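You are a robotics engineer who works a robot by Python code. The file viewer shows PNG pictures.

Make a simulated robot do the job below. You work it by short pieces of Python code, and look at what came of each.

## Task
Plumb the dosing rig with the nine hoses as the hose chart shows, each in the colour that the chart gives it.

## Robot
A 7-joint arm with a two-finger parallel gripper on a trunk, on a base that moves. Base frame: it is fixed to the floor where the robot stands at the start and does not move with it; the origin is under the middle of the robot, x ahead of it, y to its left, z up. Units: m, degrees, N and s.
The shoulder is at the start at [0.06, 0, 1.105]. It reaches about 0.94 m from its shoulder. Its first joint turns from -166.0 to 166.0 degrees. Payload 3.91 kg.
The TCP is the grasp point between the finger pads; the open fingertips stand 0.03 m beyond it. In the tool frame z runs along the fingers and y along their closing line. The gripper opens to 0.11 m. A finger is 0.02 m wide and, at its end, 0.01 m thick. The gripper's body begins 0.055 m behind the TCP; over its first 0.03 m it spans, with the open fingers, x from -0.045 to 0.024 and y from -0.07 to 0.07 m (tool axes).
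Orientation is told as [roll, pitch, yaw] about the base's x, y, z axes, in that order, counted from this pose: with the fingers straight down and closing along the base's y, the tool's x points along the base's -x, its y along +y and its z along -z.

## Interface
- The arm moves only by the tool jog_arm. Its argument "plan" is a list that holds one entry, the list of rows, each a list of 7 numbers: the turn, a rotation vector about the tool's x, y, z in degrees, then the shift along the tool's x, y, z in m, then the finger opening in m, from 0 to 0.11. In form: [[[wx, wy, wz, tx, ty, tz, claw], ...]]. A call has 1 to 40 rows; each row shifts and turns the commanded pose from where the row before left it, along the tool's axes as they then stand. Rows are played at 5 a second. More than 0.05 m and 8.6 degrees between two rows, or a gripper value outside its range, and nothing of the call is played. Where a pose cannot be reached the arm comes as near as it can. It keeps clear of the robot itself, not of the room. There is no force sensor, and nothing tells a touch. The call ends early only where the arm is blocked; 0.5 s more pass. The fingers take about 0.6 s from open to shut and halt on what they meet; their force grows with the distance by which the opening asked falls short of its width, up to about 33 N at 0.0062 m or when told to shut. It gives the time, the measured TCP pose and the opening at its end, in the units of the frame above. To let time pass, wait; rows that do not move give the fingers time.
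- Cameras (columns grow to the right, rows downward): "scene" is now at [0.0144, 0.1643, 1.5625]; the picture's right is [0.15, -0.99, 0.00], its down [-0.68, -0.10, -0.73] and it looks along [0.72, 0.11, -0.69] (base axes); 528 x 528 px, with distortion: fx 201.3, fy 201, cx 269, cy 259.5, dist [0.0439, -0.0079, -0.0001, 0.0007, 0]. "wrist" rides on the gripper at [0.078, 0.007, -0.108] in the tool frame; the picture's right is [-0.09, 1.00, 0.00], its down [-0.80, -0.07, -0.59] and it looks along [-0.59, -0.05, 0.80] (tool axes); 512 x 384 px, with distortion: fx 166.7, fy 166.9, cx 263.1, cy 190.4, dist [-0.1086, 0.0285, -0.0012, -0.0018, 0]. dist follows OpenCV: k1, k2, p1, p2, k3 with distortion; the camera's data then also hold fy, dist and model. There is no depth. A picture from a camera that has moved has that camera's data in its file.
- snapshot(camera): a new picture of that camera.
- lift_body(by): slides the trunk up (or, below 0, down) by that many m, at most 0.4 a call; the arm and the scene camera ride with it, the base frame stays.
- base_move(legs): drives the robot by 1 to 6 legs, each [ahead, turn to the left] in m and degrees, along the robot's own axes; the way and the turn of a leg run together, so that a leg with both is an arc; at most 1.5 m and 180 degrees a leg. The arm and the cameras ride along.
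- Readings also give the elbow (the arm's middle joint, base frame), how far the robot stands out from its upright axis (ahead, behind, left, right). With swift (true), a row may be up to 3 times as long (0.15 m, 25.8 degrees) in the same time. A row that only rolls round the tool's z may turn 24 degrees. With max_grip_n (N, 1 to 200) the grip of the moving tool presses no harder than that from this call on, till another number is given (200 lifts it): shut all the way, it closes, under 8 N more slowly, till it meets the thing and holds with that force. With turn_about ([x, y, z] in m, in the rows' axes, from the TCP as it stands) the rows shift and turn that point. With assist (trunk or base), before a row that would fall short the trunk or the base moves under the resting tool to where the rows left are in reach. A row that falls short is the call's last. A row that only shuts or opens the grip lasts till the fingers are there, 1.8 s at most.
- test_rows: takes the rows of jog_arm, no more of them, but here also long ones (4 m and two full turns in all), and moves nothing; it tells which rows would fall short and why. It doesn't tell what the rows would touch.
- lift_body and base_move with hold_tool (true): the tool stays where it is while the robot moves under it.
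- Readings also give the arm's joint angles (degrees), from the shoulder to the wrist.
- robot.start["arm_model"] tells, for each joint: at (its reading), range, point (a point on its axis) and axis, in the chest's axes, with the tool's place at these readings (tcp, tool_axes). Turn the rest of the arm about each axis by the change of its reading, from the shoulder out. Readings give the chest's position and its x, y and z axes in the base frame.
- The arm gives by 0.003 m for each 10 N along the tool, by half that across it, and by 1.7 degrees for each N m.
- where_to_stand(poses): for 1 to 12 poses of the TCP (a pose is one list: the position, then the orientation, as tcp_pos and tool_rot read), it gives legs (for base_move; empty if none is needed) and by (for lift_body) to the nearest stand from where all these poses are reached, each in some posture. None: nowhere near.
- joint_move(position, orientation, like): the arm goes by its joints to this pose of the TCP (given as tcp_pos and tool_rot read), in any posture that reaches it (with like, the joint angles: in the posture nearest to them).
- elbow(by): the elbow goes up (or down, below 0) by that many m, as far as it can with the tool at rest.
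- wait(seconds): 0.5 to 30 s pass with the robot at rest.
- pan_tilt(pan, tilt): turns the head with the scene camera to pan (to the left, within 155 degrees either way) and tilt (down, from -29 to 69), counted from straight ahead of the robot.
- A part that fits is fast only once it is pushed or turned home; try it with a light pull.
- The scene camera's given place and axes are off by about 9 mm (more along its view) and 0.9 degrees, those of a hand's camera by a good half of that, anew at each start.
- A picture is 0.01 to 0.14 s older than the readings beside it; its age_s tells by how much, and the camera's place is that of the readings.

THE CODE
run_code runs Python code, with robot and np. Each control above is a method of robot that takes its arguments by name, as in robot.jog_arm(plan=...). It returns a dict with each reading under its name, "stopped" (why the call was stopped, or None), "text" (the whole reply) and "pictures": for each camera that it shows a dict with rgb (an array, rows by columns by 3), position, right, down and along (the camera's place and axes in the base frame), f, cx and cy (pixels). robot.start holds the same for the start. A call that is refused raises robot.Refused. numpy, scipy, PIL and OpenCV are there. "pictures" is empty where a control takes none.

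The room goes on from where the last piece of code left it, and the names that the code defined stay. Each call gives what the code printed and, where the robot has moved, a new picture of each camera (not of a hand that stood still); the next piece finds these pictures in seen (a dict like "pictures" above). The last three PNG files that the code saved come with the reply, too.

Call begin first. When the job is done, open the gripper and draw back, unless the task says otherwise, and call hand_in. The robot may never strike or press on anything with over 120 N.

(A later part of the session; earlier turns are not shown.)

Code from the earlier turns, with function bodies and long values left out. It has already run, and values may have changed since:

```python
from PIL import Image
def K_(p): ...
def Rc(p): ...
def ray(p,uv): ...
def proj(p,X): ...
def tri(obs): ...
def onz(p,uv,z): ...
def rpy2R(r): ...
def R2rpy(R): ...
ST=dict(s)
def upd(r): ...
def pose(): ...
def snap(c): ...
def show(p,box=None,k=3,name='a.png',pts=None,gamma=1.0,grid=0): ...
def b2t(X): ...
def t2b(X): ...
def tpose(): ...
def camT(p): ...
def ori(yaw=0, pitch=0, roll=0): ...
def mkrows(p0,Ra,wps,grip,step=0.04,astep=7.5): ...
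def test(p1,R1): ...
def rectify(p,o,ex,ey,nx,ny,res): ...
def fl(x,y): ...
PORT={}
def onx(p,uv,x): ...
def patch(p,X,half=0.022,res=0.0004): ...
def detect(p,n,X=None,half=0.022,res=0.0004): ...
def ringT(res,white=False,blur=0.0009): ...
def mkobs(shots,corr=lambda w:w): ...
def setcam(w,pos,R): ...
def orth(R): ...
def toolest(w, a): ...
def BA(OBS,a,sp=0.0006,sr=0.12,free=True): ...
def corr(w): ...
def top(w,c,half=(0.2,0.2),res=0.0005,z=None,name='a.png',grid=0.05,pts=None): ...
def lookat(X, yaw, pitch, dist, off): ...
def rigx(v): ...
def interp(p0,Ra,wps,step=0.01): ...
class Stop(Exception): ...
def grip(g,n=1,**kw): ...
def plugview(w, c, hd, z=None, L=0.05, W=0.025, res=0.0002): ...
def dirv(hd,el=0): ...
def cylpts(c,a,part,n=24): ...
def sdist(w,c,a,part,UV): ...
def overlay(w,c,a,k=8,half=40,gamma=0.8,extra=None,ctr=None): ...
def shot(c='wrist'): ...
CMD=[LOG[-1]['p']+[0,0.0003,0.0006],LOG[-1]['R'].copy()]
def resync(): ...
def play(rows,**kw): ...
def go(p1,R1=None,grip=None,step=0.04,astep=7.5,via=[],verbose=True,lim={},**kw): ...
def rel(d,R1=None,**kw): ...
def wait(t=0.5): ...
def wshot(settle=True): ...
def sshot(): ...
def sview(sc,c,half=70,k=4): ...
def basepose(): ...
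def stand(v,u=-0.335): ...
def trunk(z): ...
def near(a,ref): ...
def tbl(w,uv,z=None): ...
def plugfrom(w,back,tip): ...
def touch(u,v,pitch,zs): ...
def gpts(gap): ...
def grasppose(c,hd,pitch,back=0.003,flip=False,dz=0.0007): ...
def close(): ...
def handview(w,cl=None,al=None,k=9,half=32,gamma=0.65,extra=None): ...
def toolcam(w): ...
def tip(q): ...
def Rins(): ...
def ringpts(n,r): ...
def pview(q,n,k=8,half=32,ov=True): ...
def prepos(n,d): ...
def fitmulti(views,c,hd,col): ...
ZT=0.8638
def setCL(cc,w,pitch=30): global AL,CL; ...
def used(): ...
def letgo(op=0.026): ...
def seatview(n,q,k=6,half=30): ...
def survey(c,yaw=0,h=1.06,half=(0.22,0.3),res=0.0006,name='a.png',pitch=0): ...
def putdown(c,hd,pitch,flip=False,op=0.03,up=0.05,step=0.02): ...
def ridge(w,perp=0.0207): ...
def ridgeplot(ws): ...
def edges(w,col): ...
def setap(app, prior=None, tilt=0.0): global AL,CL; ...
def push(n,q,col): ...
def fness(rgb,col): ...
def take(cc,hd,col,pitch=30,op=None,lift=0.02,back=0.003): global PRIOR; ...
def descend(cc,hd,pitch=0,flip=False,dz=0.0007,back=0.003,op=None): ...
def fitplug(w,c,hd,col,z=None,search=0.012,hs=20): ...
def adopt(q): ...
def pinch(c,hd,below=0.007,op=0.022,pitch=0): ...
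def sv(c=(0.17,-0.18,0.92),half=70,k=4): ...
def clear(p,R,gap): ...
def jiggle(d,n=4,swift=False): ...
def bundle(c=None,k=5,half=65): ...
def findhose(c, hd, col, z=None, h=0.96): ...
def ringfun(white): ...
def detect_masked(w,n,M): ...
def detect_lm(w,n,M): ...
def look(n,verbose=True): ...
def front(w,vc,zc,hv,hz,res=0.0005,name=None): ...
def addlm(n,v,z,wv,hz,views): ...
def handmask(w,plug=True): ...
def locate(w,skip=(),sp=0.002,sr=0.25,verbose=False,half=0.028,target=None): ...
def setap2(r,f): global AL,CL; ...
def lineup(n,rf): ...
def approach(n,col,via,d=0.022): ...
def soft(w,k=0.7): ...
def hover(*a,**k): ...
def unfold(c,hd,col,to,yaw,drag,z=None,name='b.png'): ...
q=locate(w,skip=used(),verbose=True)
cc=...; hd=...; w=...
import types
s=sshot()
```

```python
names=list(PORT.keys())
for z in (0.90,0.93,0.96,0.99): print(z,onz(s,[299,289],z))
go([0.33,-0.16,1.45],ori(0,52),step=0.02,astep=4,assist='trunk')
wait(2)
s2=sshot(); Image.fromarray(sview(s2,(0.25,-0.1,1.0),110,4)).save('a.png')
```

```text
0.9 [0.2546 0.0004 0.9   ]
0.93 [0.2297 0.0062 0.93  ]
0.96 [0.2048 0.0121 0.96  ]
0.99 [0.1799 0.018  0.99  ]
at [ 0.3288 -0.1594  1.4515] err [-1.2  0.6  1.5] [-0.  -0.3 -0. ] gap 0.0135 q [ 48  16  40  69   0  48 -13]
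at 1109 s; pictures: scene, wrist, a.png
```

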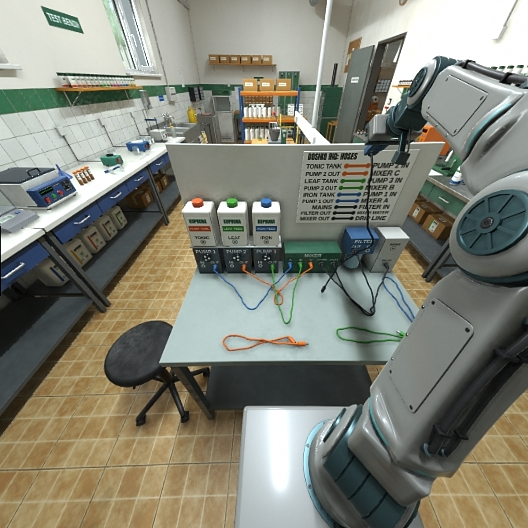

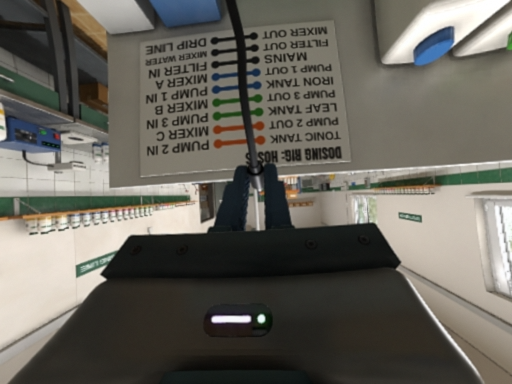

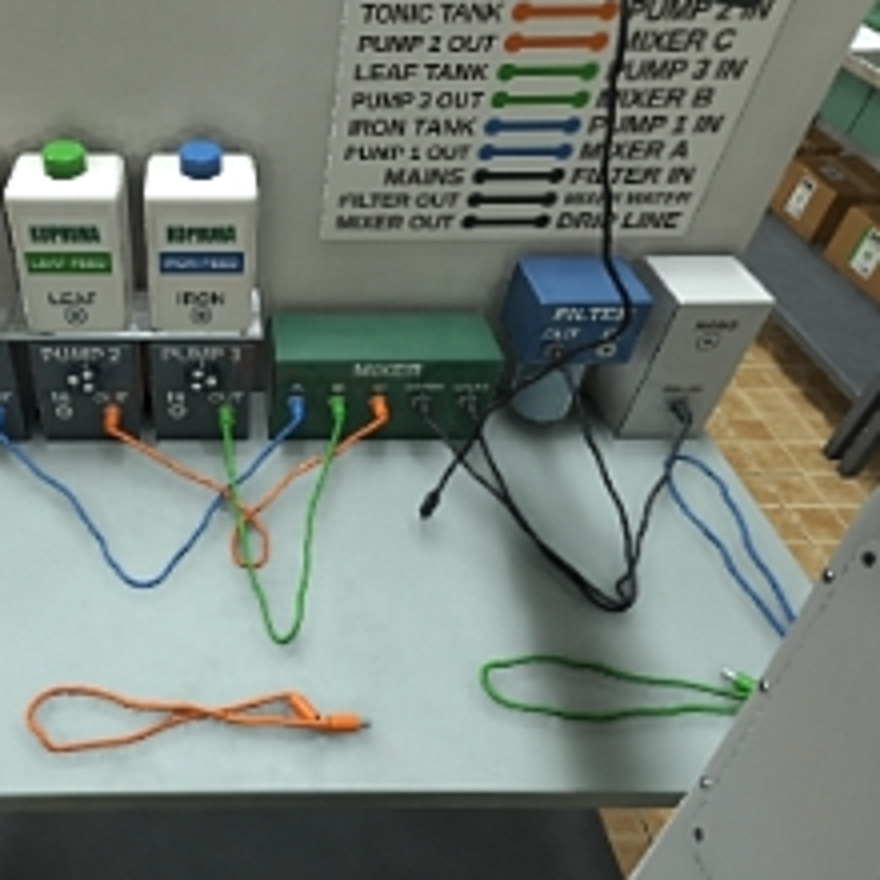

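```python
def tri2(sa,ua,sb,ub,d):
    a=ray(sa,np.array(ua,float));b=ray(sb,np.array(ub,float)); pa=sa['position']+d; pb=sb['position']
    t=np.linalg.lstsq(np.c_[a,-b],pb-pa,rcond=None)[0]; return pa+t[0]*a,pb+t[1]*b
print(tri2(s,[299.5,289.5],s2,[322.7,289.5],np.array([0,-0.06,-0.05])))
for z in (0.88,0.90,0.93,0.96): print(z,onz(s2,[322.7,289.5],z))
print(s['position'],s2['position'])
```

```text
(array([-0.0365,  0.0077,  1.199 ]), array([-0.012 ,  0.0077,  1.2193]))
0.88 [ 0.2682 -0.1094  0.88  ]
0.9 [ 0.2517 -0.1025  0.9   ]
0.93 [ 0.2269 -0.0922  0.93  ]
0.96 [ 0.2021 -0.0818  0.96  ]
[-0.3165  0.1349  1.588 ] [-0.3165  0.1349  1.588 ]
at 1109 s; pictures: none, as the robot has not moved
```

```python
go([0.33,-0.20,1.37],ori(0,52),step=0.012,astep=4,assist='trunk')
a=sv((0.25,-0.15,0.98),80,5)
go([0.32,-0.27,1.27],ori(0,50),step=0.012,astep=4,assist='trunk')
b=sv((0.25,-0.15,0.98),80,5)
Image.fromarray(np.hstack([a,b])).save('a.png')
```

```text
at [ 0.3279 -0.1994  1.3701] err [-2.1  0.6  0.1] [-0.  -0.3 -0. ] gap 0.0135 q [ 54  17  42  82   7  36 -23]
at [ 0.3169 -0.2701  1.2686] err [-3.1 -0.1 -1.4] [-0.1 -0.4  0.1] gap 0.0135 q [ 64  24  46  90   9  27 -34]
at 1117 s; pictures: scene, wrist, a.png
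```

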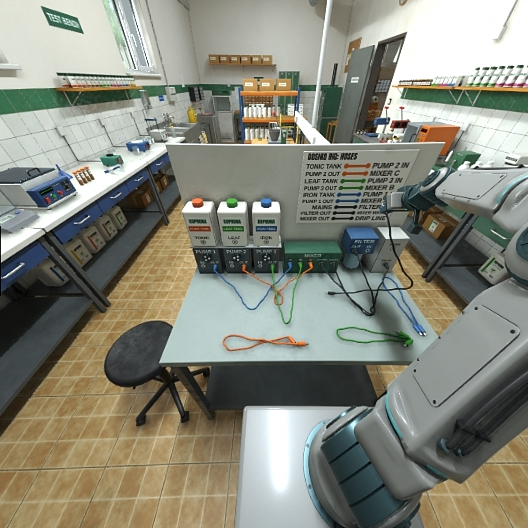

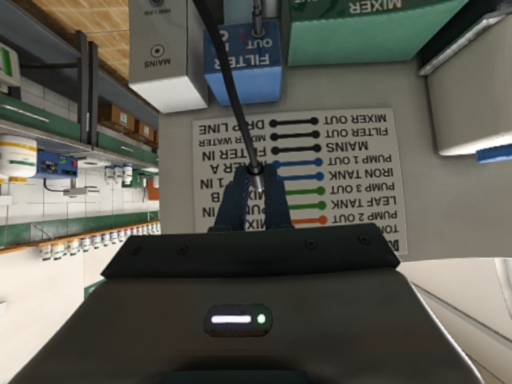

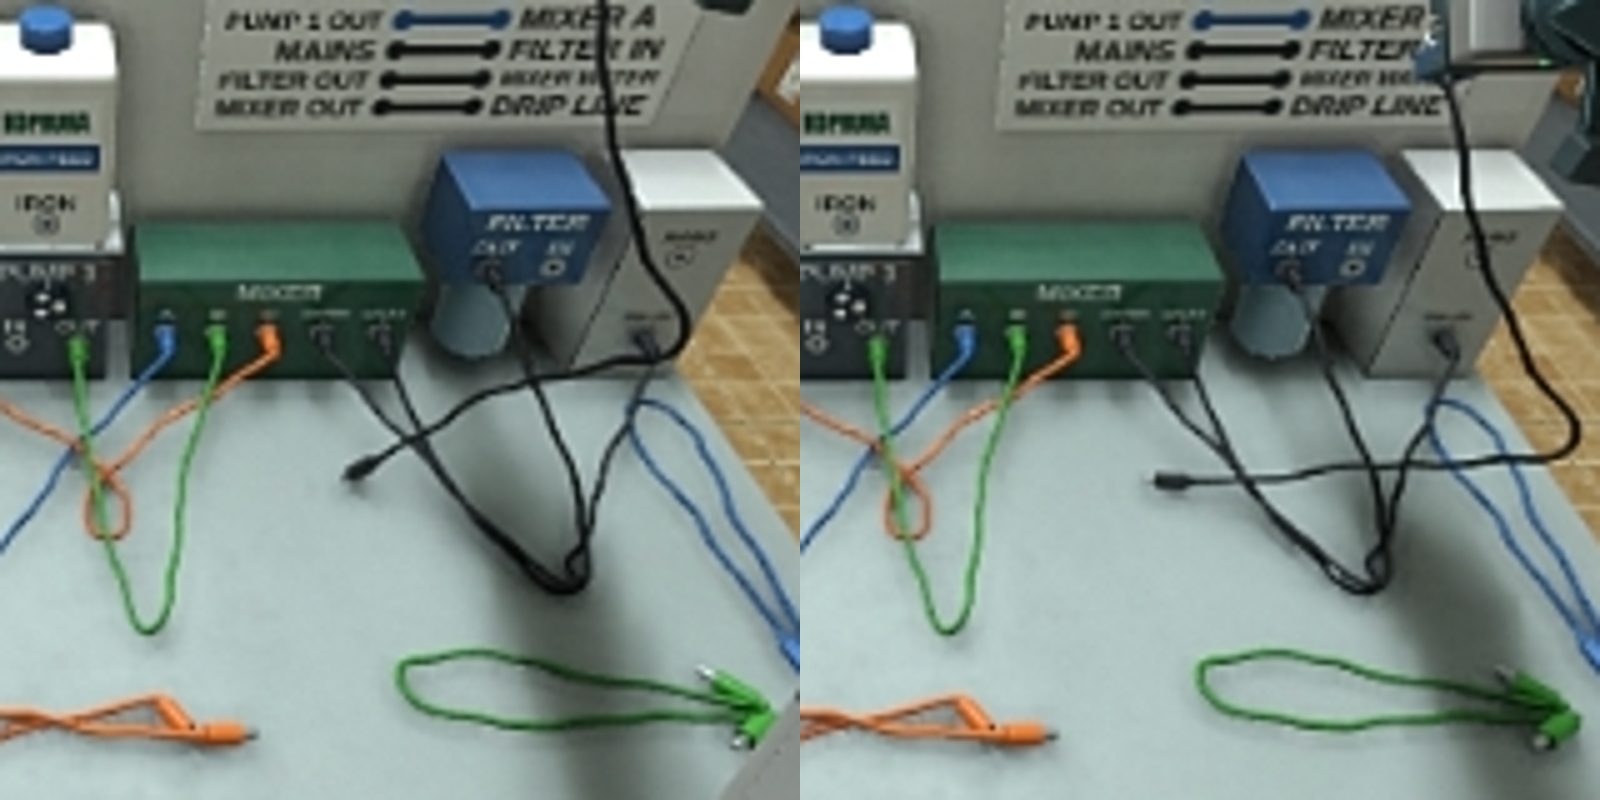

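```python
print(prepos('Mains',0.022)[0], ST.get('chest'), Rins())
go([0.35,-0.36,1.20],ori(0,50),step=0.012,astep=4,assist='trunk')
a=sv((0.25,-0.28,0.95),80,5)
go([0.35,-0.40,1.12],ori(0,52),step=0.012,astep=4,assist='trunk')
b=sv((0.25,-0.28,0.95),80,5)
Image.fromarray(np.hstack([a,b])).save('a.png')
```

```text
[ 0.3554 -0.429   1.0443] None [[-0.866  -0.0044  0.5   ]
 [-0.0038  1.      0.0022]
 [-0.5     0.     -0.866 ]]
at [ 0.3489 -0.3583  1.2001] err [-1.1  1.7  0.1] [-0.1 -0.4 -0. ] gap 0.0135 q [ 62  39  43  79   5  27 -41]
at [ 0.3488 -0.3985  1.1197] err [-1.2  1.5 -0.3] [-0.   0.1  0.2] gap 0.0135 q [ 66  49  46  79   4  20 -49]
at 1123 s; pictures: scene, wrist, a.png
```

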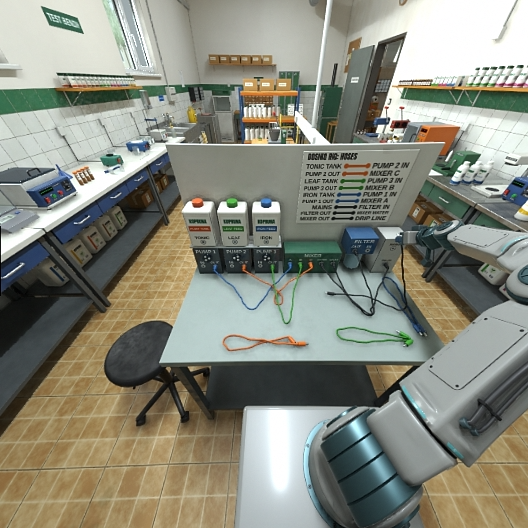

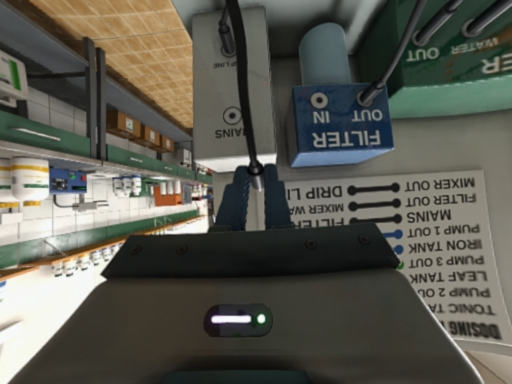

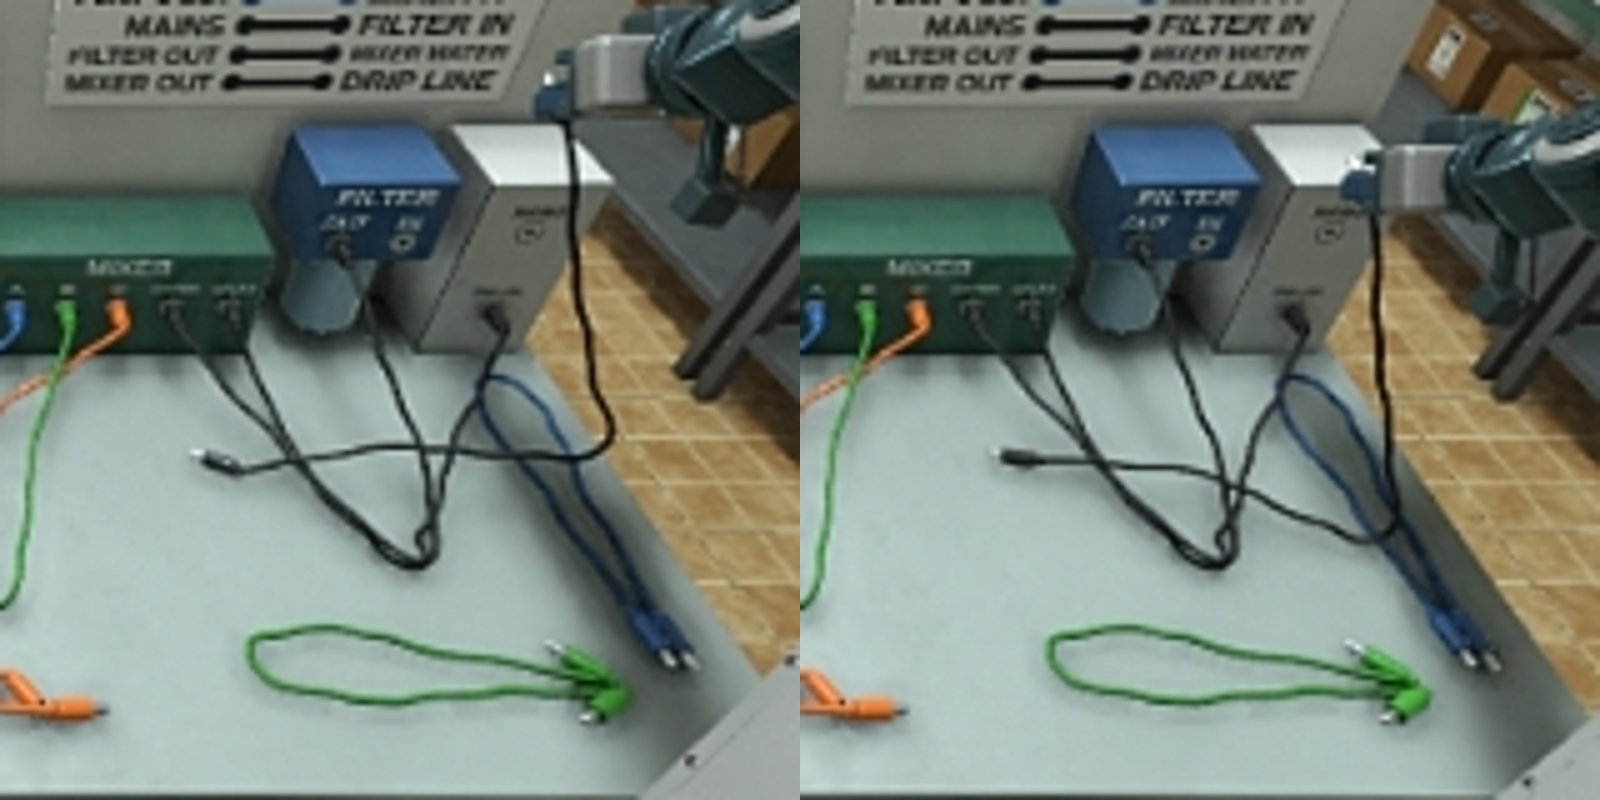

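```python
print({k:v for k,v in ST.items() if 'chest' in k})
def reach(wps):
    tr=mkrows(CMD[0],CMD[1],wps,0.0,0.06,12); return robot.test_rows(plan=[tr])['text']
pp=prepos('Mains',0.022); pe=prepos('Mains',-0.02)
print(reach([(pp[0]+[0,0,0.03],pp[1]),pp,pe]))
```

```text
{'chest position': [0.1746, 0.0367, 1.1285], 'chest axes': [[0.9376, 0.3477, -0.0001], [-0.3477, 0.9376, 0.0001], [0.0001, -0.0001, 1.0]]}
every row is in reach
at 1123 s; pictures: scene, wrist
```

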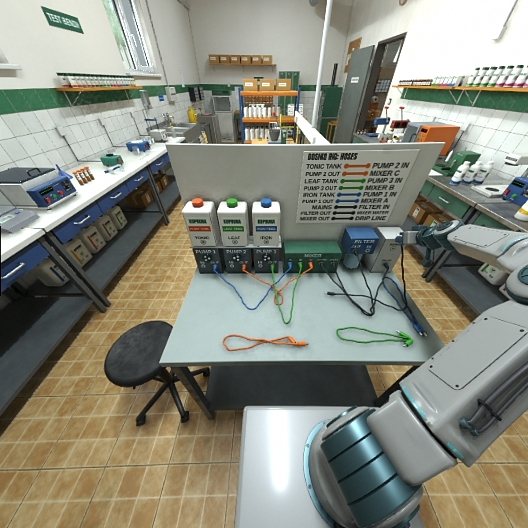

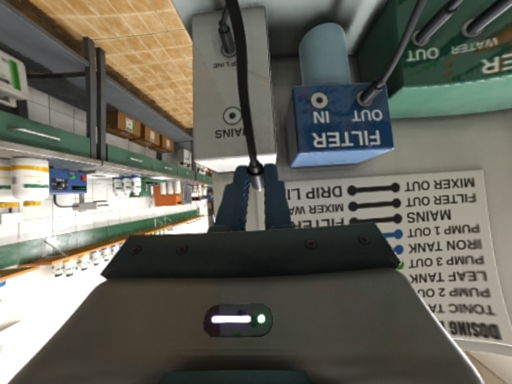

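```python
rf=approach('Mains','k',[])
print(ST['joint angles'])
```

```text
at [ 0.3549 -0.4291  1.0433] err [-0.5 -0.1 -1. ] [ 0.3 -0.3  0.1] gap 0.0135 q [ 50  57  27  58  -4  44 -38]
tip-port [-24.4   0.5   1.2] lag [-2.5  0.4  1. ] rot [ 0.3 -0.3  0. ] read [-0.6  0.1 -0.8] ['Fin', 'Mains', 'fOUT', 'fIN'] gap 0.0135
ring,front (np.float64(1.3877787807814457e-14), None)
[50.4, 56.6, 26.8, 58.2, -4.2, 44.1, -37.7]
at 1125 s; pictures: scene, wrist, a.png, c.png
```

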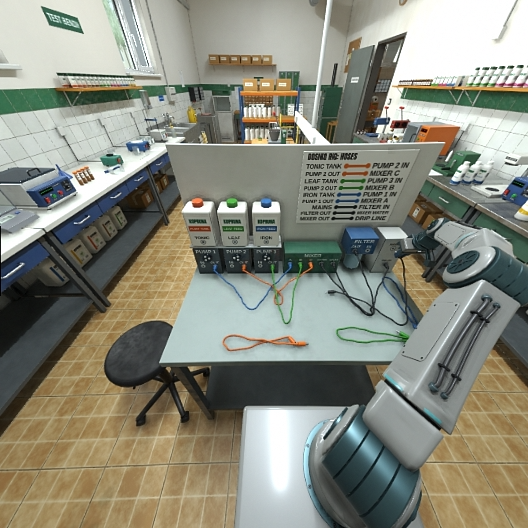

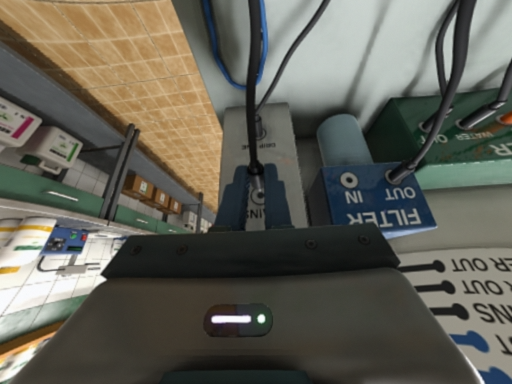

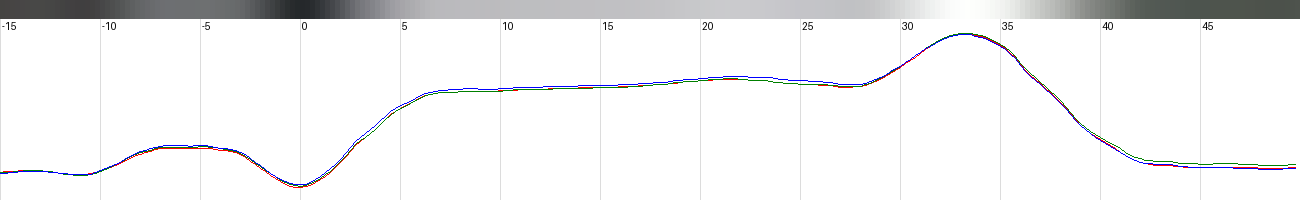

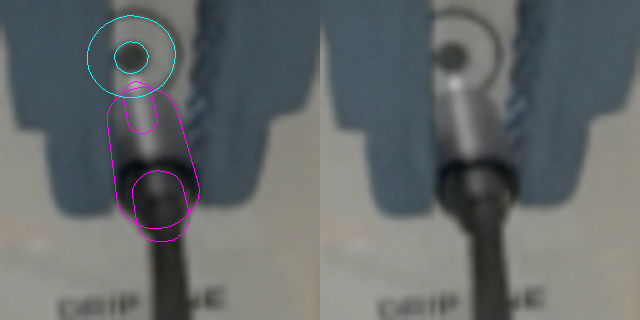

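```python
q=lineup('Mains',rf)
```

```text
along 15.9 perp 20.4 nose-down 0.0
tip-port [-24.2   0.3   1. ] lag [-2.3  0.3  0.8] rot [ 0.3 -0.3  0. ] read [-0.4 -0.  -1. ] ['Fin', 'Mains', 'fOUT', 'fIN'] gap 0.0135
tip-port [-4.7  1.2 -0.2] lag [ 0.3  1.2 -0.2] rot [ 0.3 -0.3  0.1] read [ 1.1  1.2 -0.4] ['Fin', 'fOUT', 'fIN'] gap 0.0135
tip-port [-4.8 -0.   0.6] lag [0.2 0.8 0.5] rot [ 0.2 -0.2  0.1] read [ 0.8 -0.1  0.2] ['Fin', 'fOUT', 'fIN'] gap 0.0135
at 1128 s; pictures: scene, wrist, c.png
```

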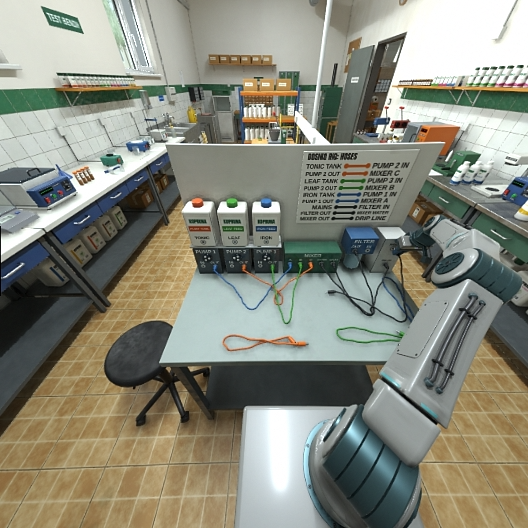

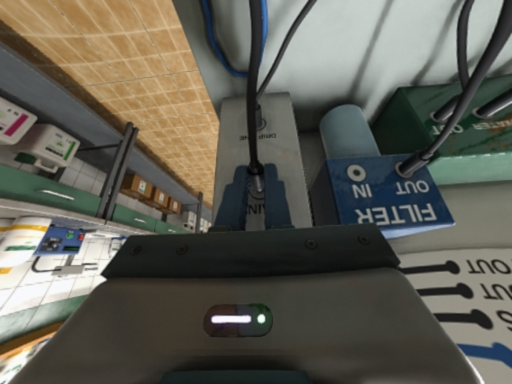

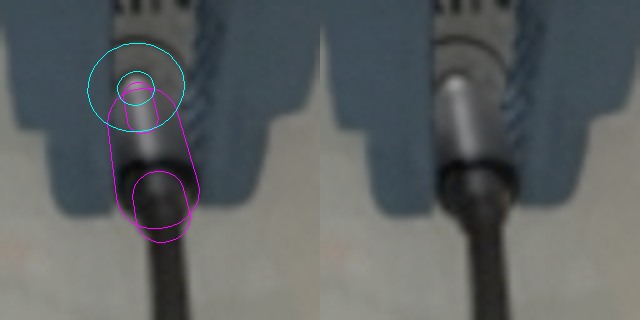

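```python
ok,q=push('Mains',q,'k'); print(ok)
```

```text
bottomed at 12.1
depth/lag -1.5/0.3 -0.2/-0.4 1.6/-0.5 2.8/-1.3 5.0/-1.1 5.6/-2.4 6.7/-3.3 7.2/-4.7 8.0/-5.9 11.8/-4.1 12.1/-5.0 rings 3 gap 0.0135
pull test held: True (moved -0.16 lag 1.4 ) seat offset [ 0.31  0.37 -0.42]
True
at 1142 s; pictures: scene, wrist, a.png
```

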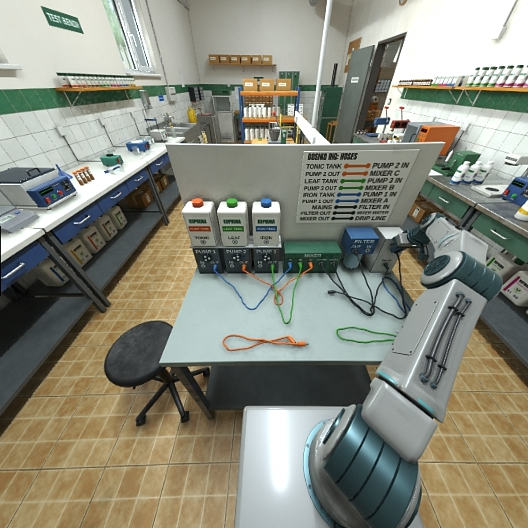

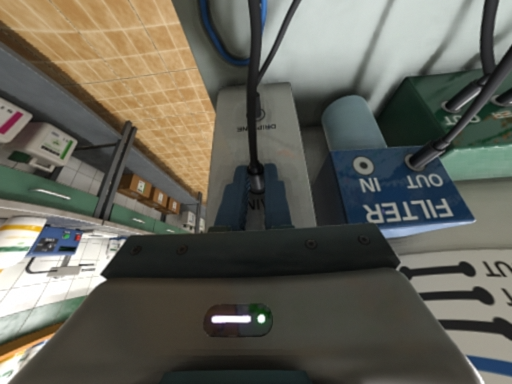

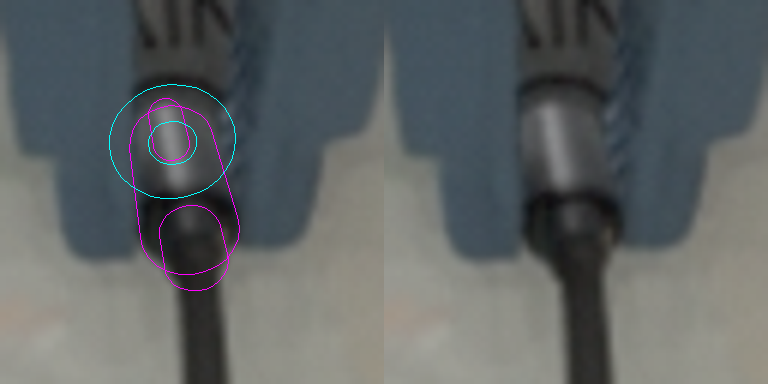

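```python
letgo()
go([0.28,-0.33,1.12],ori(0,15),verbose=False)
w=survey((0.24,-0.2),h=1.06)
```

```text
gap 0.0257
at 1147 s; pictures: scene, wrist, a.png
```

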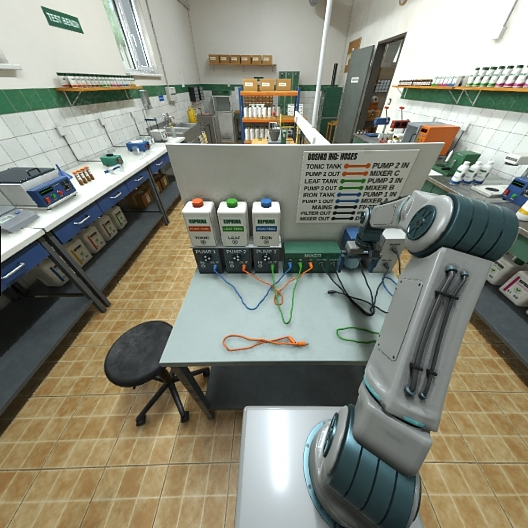

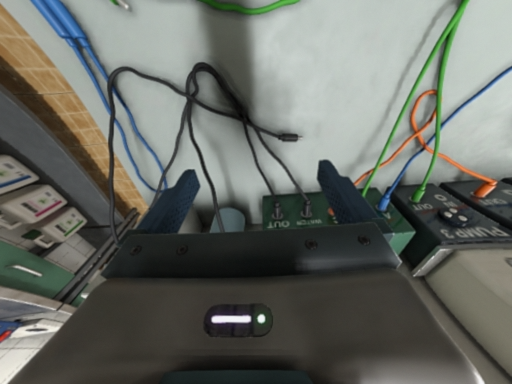

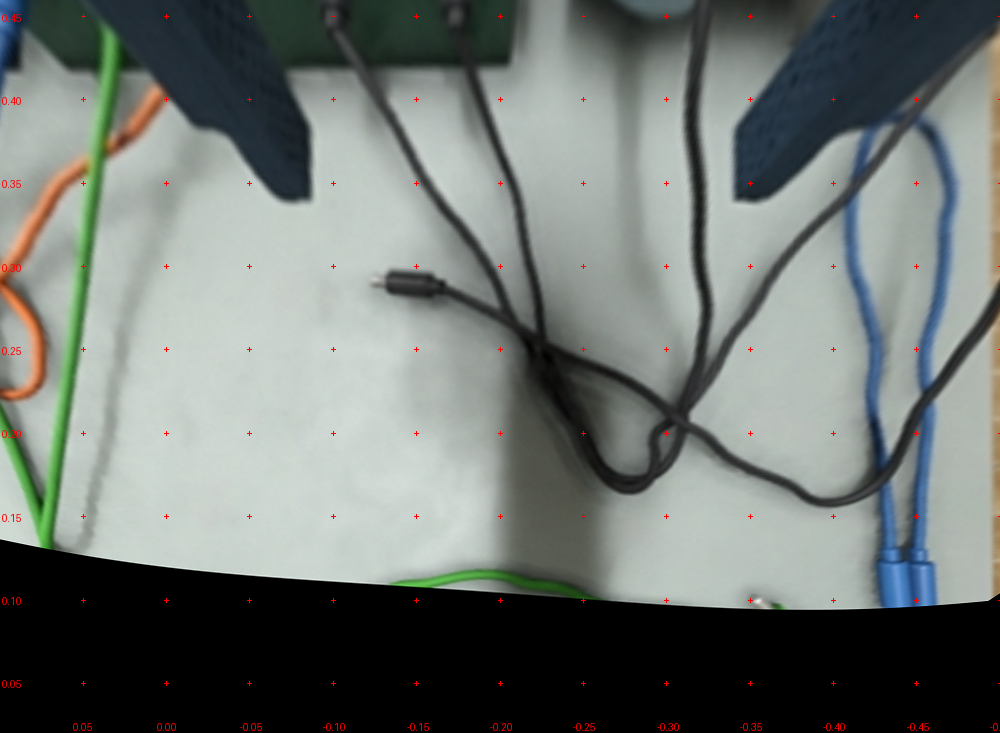

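```python
w,cc,hd=hover([0.289,-0.146],85,'k',pitch=30,h=0.04,op=0.028,via=[(np.array([0.27,-0.16,1.02]),ori(85,30))])
```

```text
at [ 0.2896 -0.1614  0.9317] err [ 1.9 -0.1 -0.4] [ 0.3 -0.   0.2] gap 0.0278 q [ 52  64  48  80 -16  57 -97]
plug [ 0.2824 -0.1544  0.8708] 69.9 q 0.76
at 1151 s; pictures: scene, wrist, a.png
```

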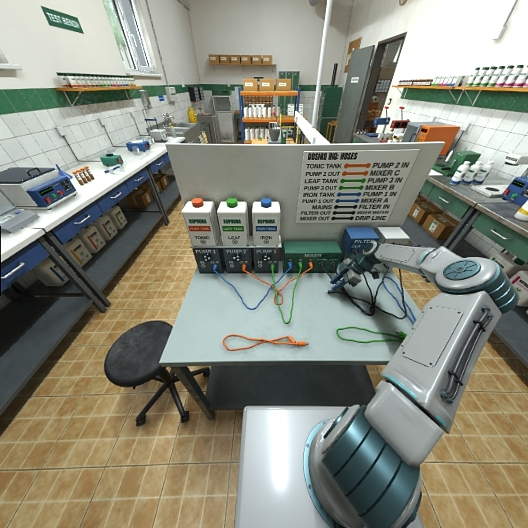

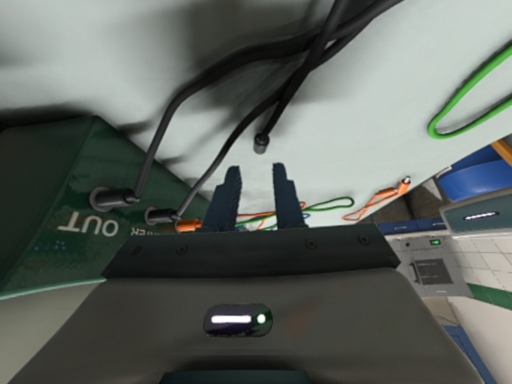

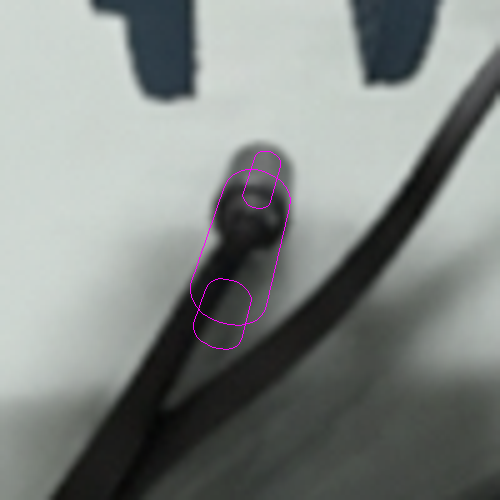

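```python
wA=w
go([0.287,-0.14,0.945],ori(82,0),grip=0.03); wB=wshot()
ims=[]
for ww in (wA,wB):
    uv=proj(ww,np.array([0.286,-0.148,0.875])); x0,y0=int(uv[0])-40,int(uv[1])-40; print(x0,y0)
    ims.append(np.array(Image.fromarray((255*(ww['rgb'][y0:y0+80,x0:x0+80]/255.)**0.6).astype(np.uint8)).resize((640,640),Image.BICUBIC)))
Image.fromarray(np.hstack(ims)).save('a.png')
```

```text
at [ 0.2859 -0.1396  0.9453] err [-1.1  0.4  0.3] [-0.  -0.2  0.2] gap 0.0298 q [ 33  50  31  89 -31  50 -73]
220 101
216 105
at 1153 s; pictures: scene, wrist, a.png
```

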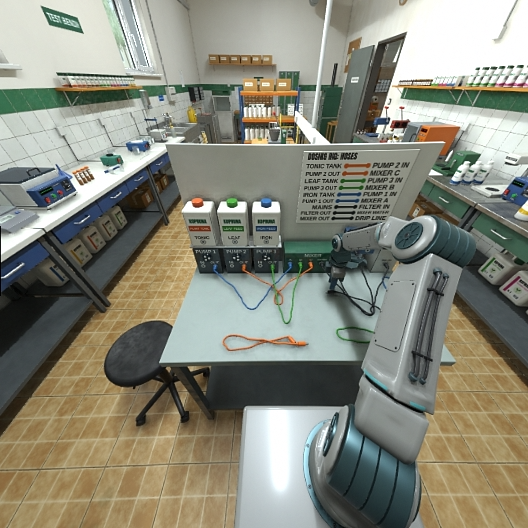

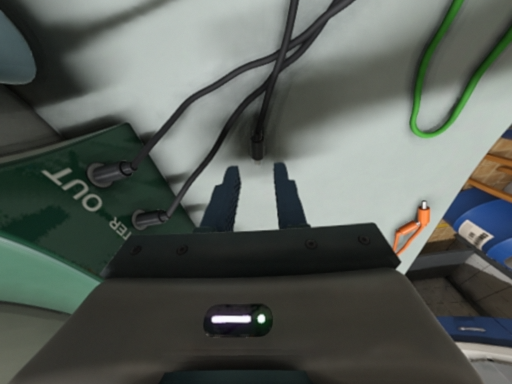

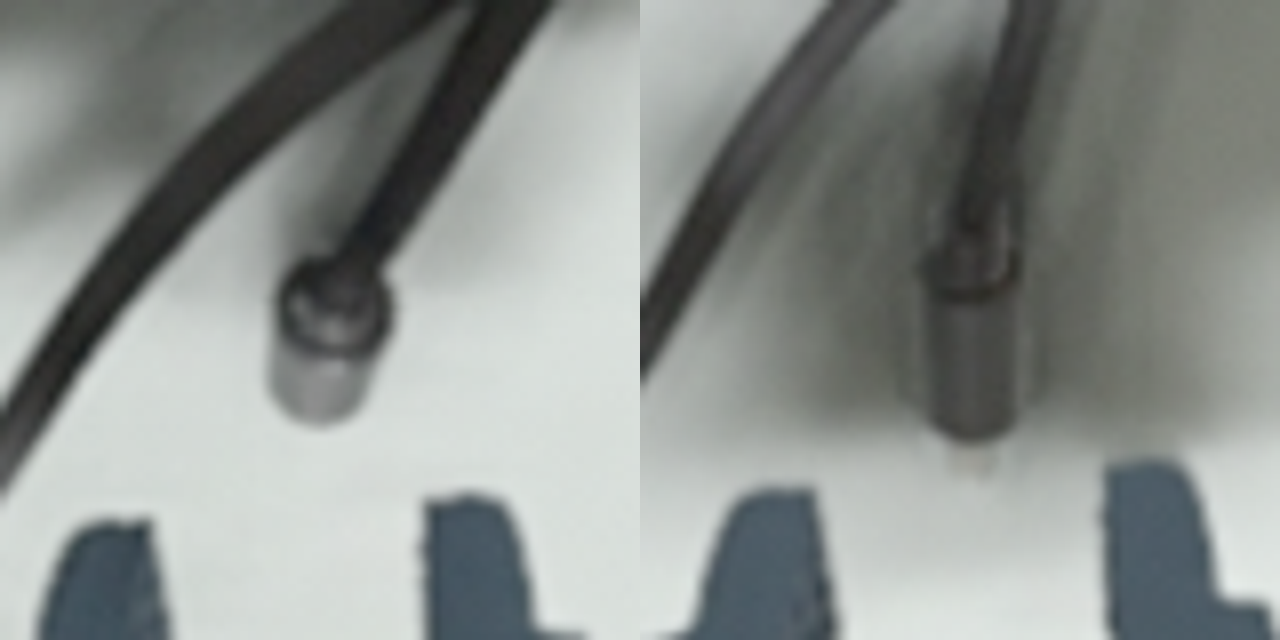

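```python
def px(x0,y0,x,y,k=8): return np.array([x0+(x+0.5)/k-0.5,y0+(y+0.5)/k-0.5])
rear=tri([(wA,px(220,101,335,305)),(wB,px(216,105,970-640,268))]); fr=tri([(wA,px(220,101,321,380)),(wB,px(216,105,972-640,413))])
print(rear,fr); d=fr[0]-rear[0]; print(np.linalg.norm(d),np.degrees(np.arctan2(d[1],d[0])),np.degrees(np.arcsin(d[2]/np.linalg.norm(d))))
```

```text
(array([ 0.2835, -0.1574,  0.8792]), [0.1, 0.1]) (array([ 0.2889, -0.1339,  0.8714]), [0.0, 0.0])
0.02538434109195529 77.01843920626425 -17.858511817687088
at 1153 s; pictures: none, as the robot has not moved
```

```python
c0=np.array([0.2862,-0.1457,0.8753]); R_=ori(77,11)
p_,R_=grasppose([c0[0],c0[1],ZT+0.009],77,11,back=0.002)
go(p_,R_,via=[(p_+[0,0,0.025],R_)],step=0.01,grip=0.028); close(); rel([0,0,0.025],step=0.012)
p2,R2=grasppose([0.18,-0.09,ZT+0.007],80,30,dz=0.003)
go(p2,R2,via=[(p2+[0,0,0.03],R2)],step=0.01,astep=4); w0=wshot(); grip(0.028); rel([0,0,0.04],step=0.015)
w,cc,hd=hover([0.18,-0.09],80,'k',pitch=30,h=0.04,op=0.028)
```

```text
at [ 0.2858 -0.1498  0.8952] err [1.  2.  0.3] [0.2 0.1 0.1] gap 0.0278 q [ 40  57  34  88 -25  44 -77]
gap 0.0136
at [ 0.2843 -0.1505  0.9189] err [-0.5  1.3 -1. ] [0.2 0.1 0.1] gap 0.0136 q [ 40  54  36  88 -24  46 -78]
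at [ 0.1776 -0.1055  0.8937] err [ 0.5  0.8 -0.7] [-0.  -0.1 -0.2] gap 0.0135 q [ 60  57  47 111 -17  33 -91]
gap 0.0285
at [ 0.1781 -0.1052  0.9344] err [1.  1.2 0. ] [-0.  -0.1 -0.3] gap 0.0285 q [ 62  53  51 112 -15  37 -90]
at [ 0.179  -0.1028  0.9315] err [ 1.6  2.2 -0.6] [-0.  -0.1 -0.2] gap 0.0285 q [ 61  53  50 112 -15  37 -90]
plug [ 0.1856 -0.0985  0.8708] 101.5 q 0.73
at 1163 s; pictures: scene, wrist, a.png
```

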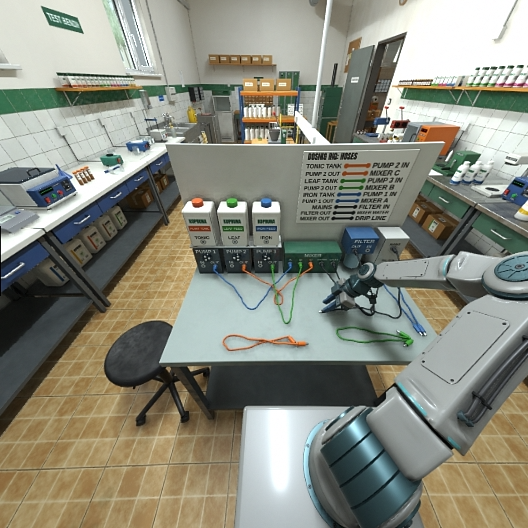

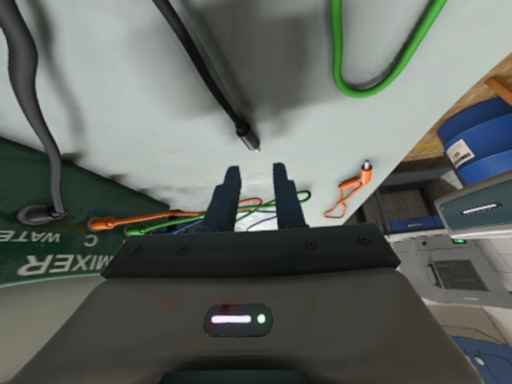

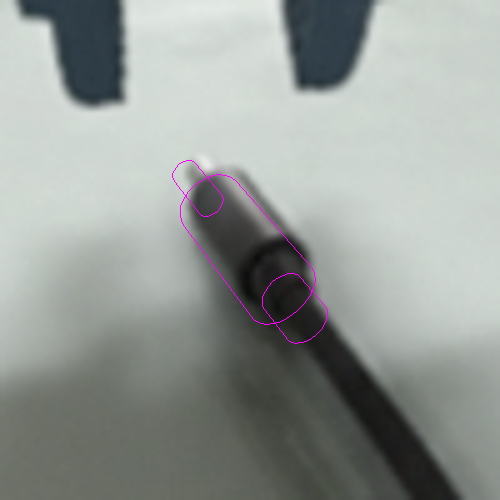

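```python
def twoviews(c,hd,op=0.028):
    c=np.array([c[0],c[1],ZT+0.007])
    go([c[0]+0.005*dirv(hd)[0],c[1]+0.005*dirv(hd)[1],0.94],ori(hd,0),grip=op,verbose=False); wB=wshot()
    p_,R_=grasppose(c,hd,30); go(p_+[0,0,0.04],R_,verbose=False); wA=wshot()
    ims=[];o=[]
    for ww in (wA,wB):
        uv=proj(ww,c); x0,y0=int(uv[0])-30,int(uv[1])-30; o.append((x0,y0))
        ims.append(np.array(Image.fromarray((255*(ww['rgb'][y0:y0+60,x0:x0+60]/255.)**0.6).astype(np.uint8)).resize((600,600),Image.BICUBIC)))
    Image.fromarray(np.hstack(ims)).save('b.png'); return wA,wB,o
wA,wB,oo=twoviews([0.184,-0.097],101)
for ww,nm in ((wA,'a.png'),(wB,'c.png')):
    c1,h1,q1=fitplug(ww,np.array([0.184,-0.097,ZT+0.007]),101,'k',search=0.008,hs=12); print(c1,h1,q1); overlay(ww,c1,dirv(h1),k=8,half=32).save(nm)
```

```text
[ 0.1861 -0.1014  0.8708] 94.78133813115686 0.7726060748100281
[ 0.1857 -0.0976  0.8708] 95.59823014029874 0.8499684929847717
at 1166 s; pictures: scene, wrist, b.png, a.png, c.png
```

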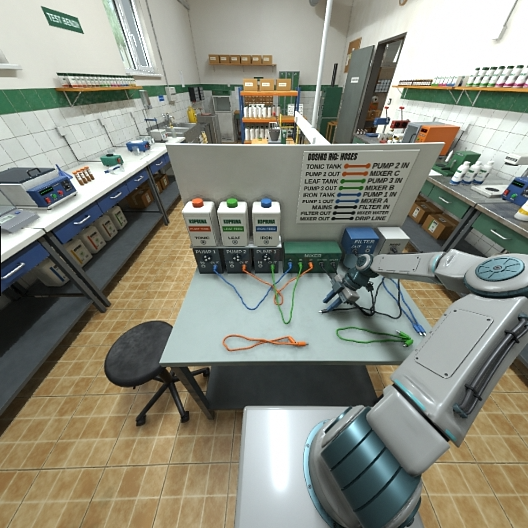

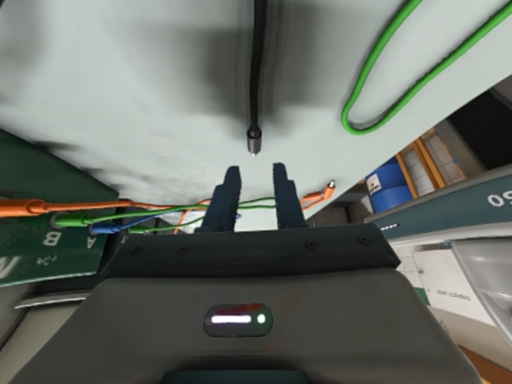

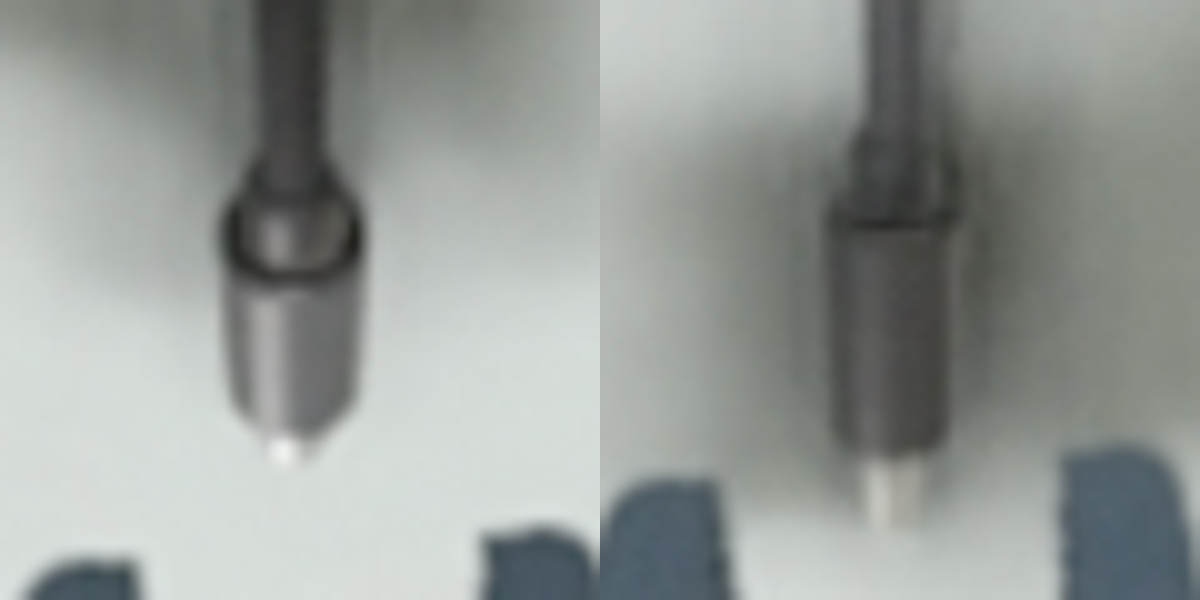

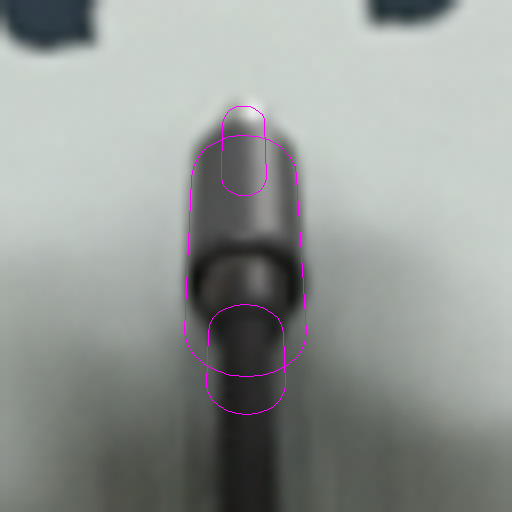

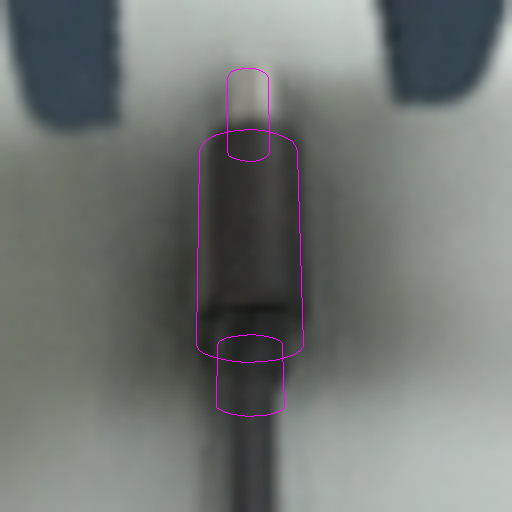

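```python
r_=tri([(wA,px(*oo[0],292,271,10)),(wB,px(*oo[1],291,222,10))]); f_=tri([(wA,px(*oo[0],288,437,10)),(wB,px(*oo[1],292,455,10))]); t_=tri([(wA,px(*oo[0],286,464,10)),(wB,px(*oo[1],293,527,10))])
print(r_,f_,t_, ZT+0.014); d=f_[0]-r_[0]; print(np.linalg.norm(d),np.degrees(np.arctan2(d[1],d[0])),np.degrees(np.arcsin(d[2]/np.linalg.norm(d))))
```

```text
(array([ 0.1871, -0.1088,  0.8766]), [0.1, 0.1]) (array([ 0.185 , -0.0815,  0.8755]), [0.2, 0.2]) (array([ 0.1841, -0.0693,  0.8703]), [0.3, 0.3]) 0.8778
0.02740072982115848 94.3465143673374 -2.316594819449014
at 1166 s; pictures: none, as the robot has not moved
```

```python
cc=np.array([0.1858,-0.096,ZT+0.007]); hd=95
p_,R_=grasppose(cc,hd,30); go(p_+[0,0,0.04],R_); soft(wshot())
w2=take(cc,hd,'k')
```

```text
at [ 0.1868 -0.1112  0.9316] err [-0.4  0.  -0.5] [-0.1  0.2  0.4] gap 0.0285 q [  59   56   51  104  -18   49 -101]
at [ 0.1866 -0.1101  0.8901] err [-0.4  0.  -0.1] [-0.1  0.1 -0.2] gap 0.0285 q [  57   60   48  103  -20   45 -101]
touch lag 0.2
gap 0.0136
ring,front 5.000000000000019 None prior 14.0
along 20.1 perp 20.0
at 1171 s; pictures: scene, wrist, b.png
```

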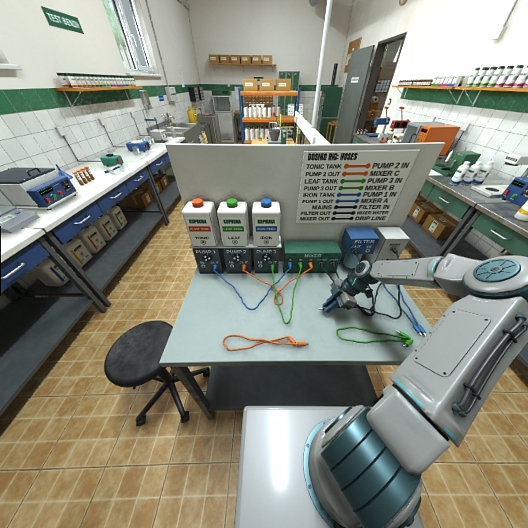

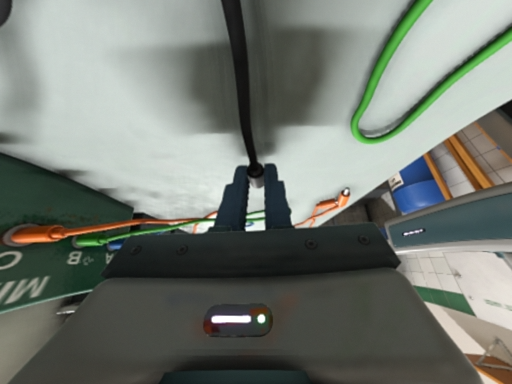

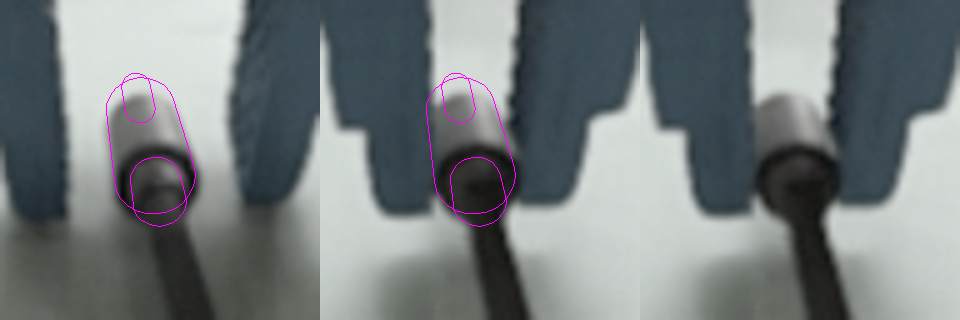

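```python
ridgeplot([w2,q]).save('a.png')
Image.fromarray(np.hstack([handview(w2,k=9,gamma=0.6),handview(q,k=9,gamma=0.6)])).save('c.png')
```

```text
at 1171 s; pictures: a.png, c.png
```

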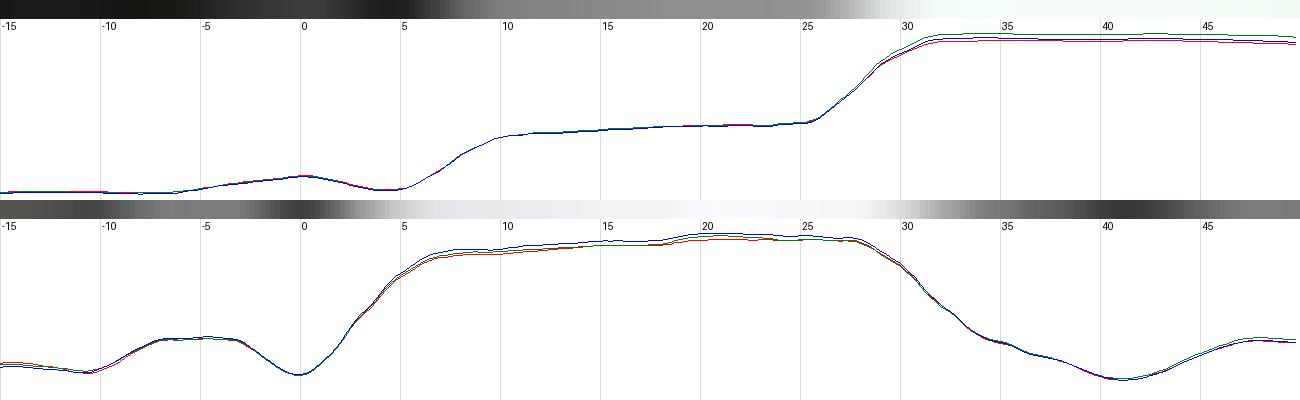

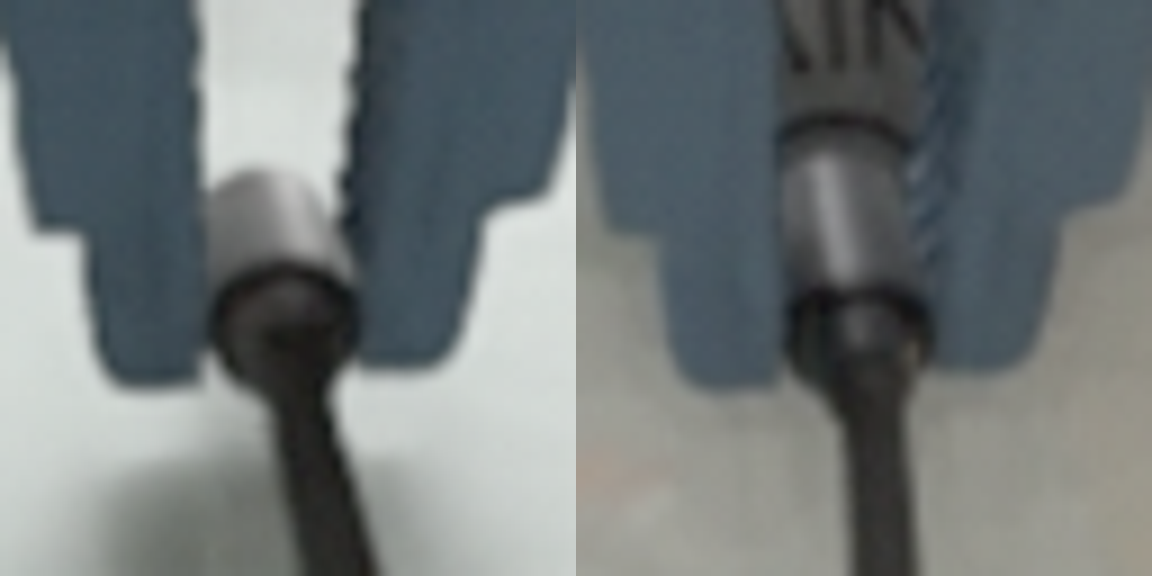

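```python
setap2(4.5,28.3)
rf=approach('Fin','k',[(np.array([0.186,-0.12,1.0]),ori(90,30)),(np.array([0.22,-0.22,1.06]),ori(45,33)),(np.array([0.29,-0.32,1.07]),ori(0,37))])
```

```text
along 13.7 perp 19.1 nose-down 7.0
at [ 0.3545 -0.3187  1.0305] err [-0.6 -0.3  1.5] [ 0.  -0.5 -0.2] gap 0.0135 q [ 47  46  25  85   6  20 -40]
tip-port [-22.9   0.2   1.4] lag [-1.   0.5  1.1] rot [-0.2 -0.3 -0.3] read [-0.6 -0.3  1.4] ['mOUT', 'MIXER', 'fOUT', 'lB', 'lC'] gap 0.0135
ring,front (np.float64(3.250000000000017), None)
at 1179 s; pictures: scene, wrist, a.png, c.png
```

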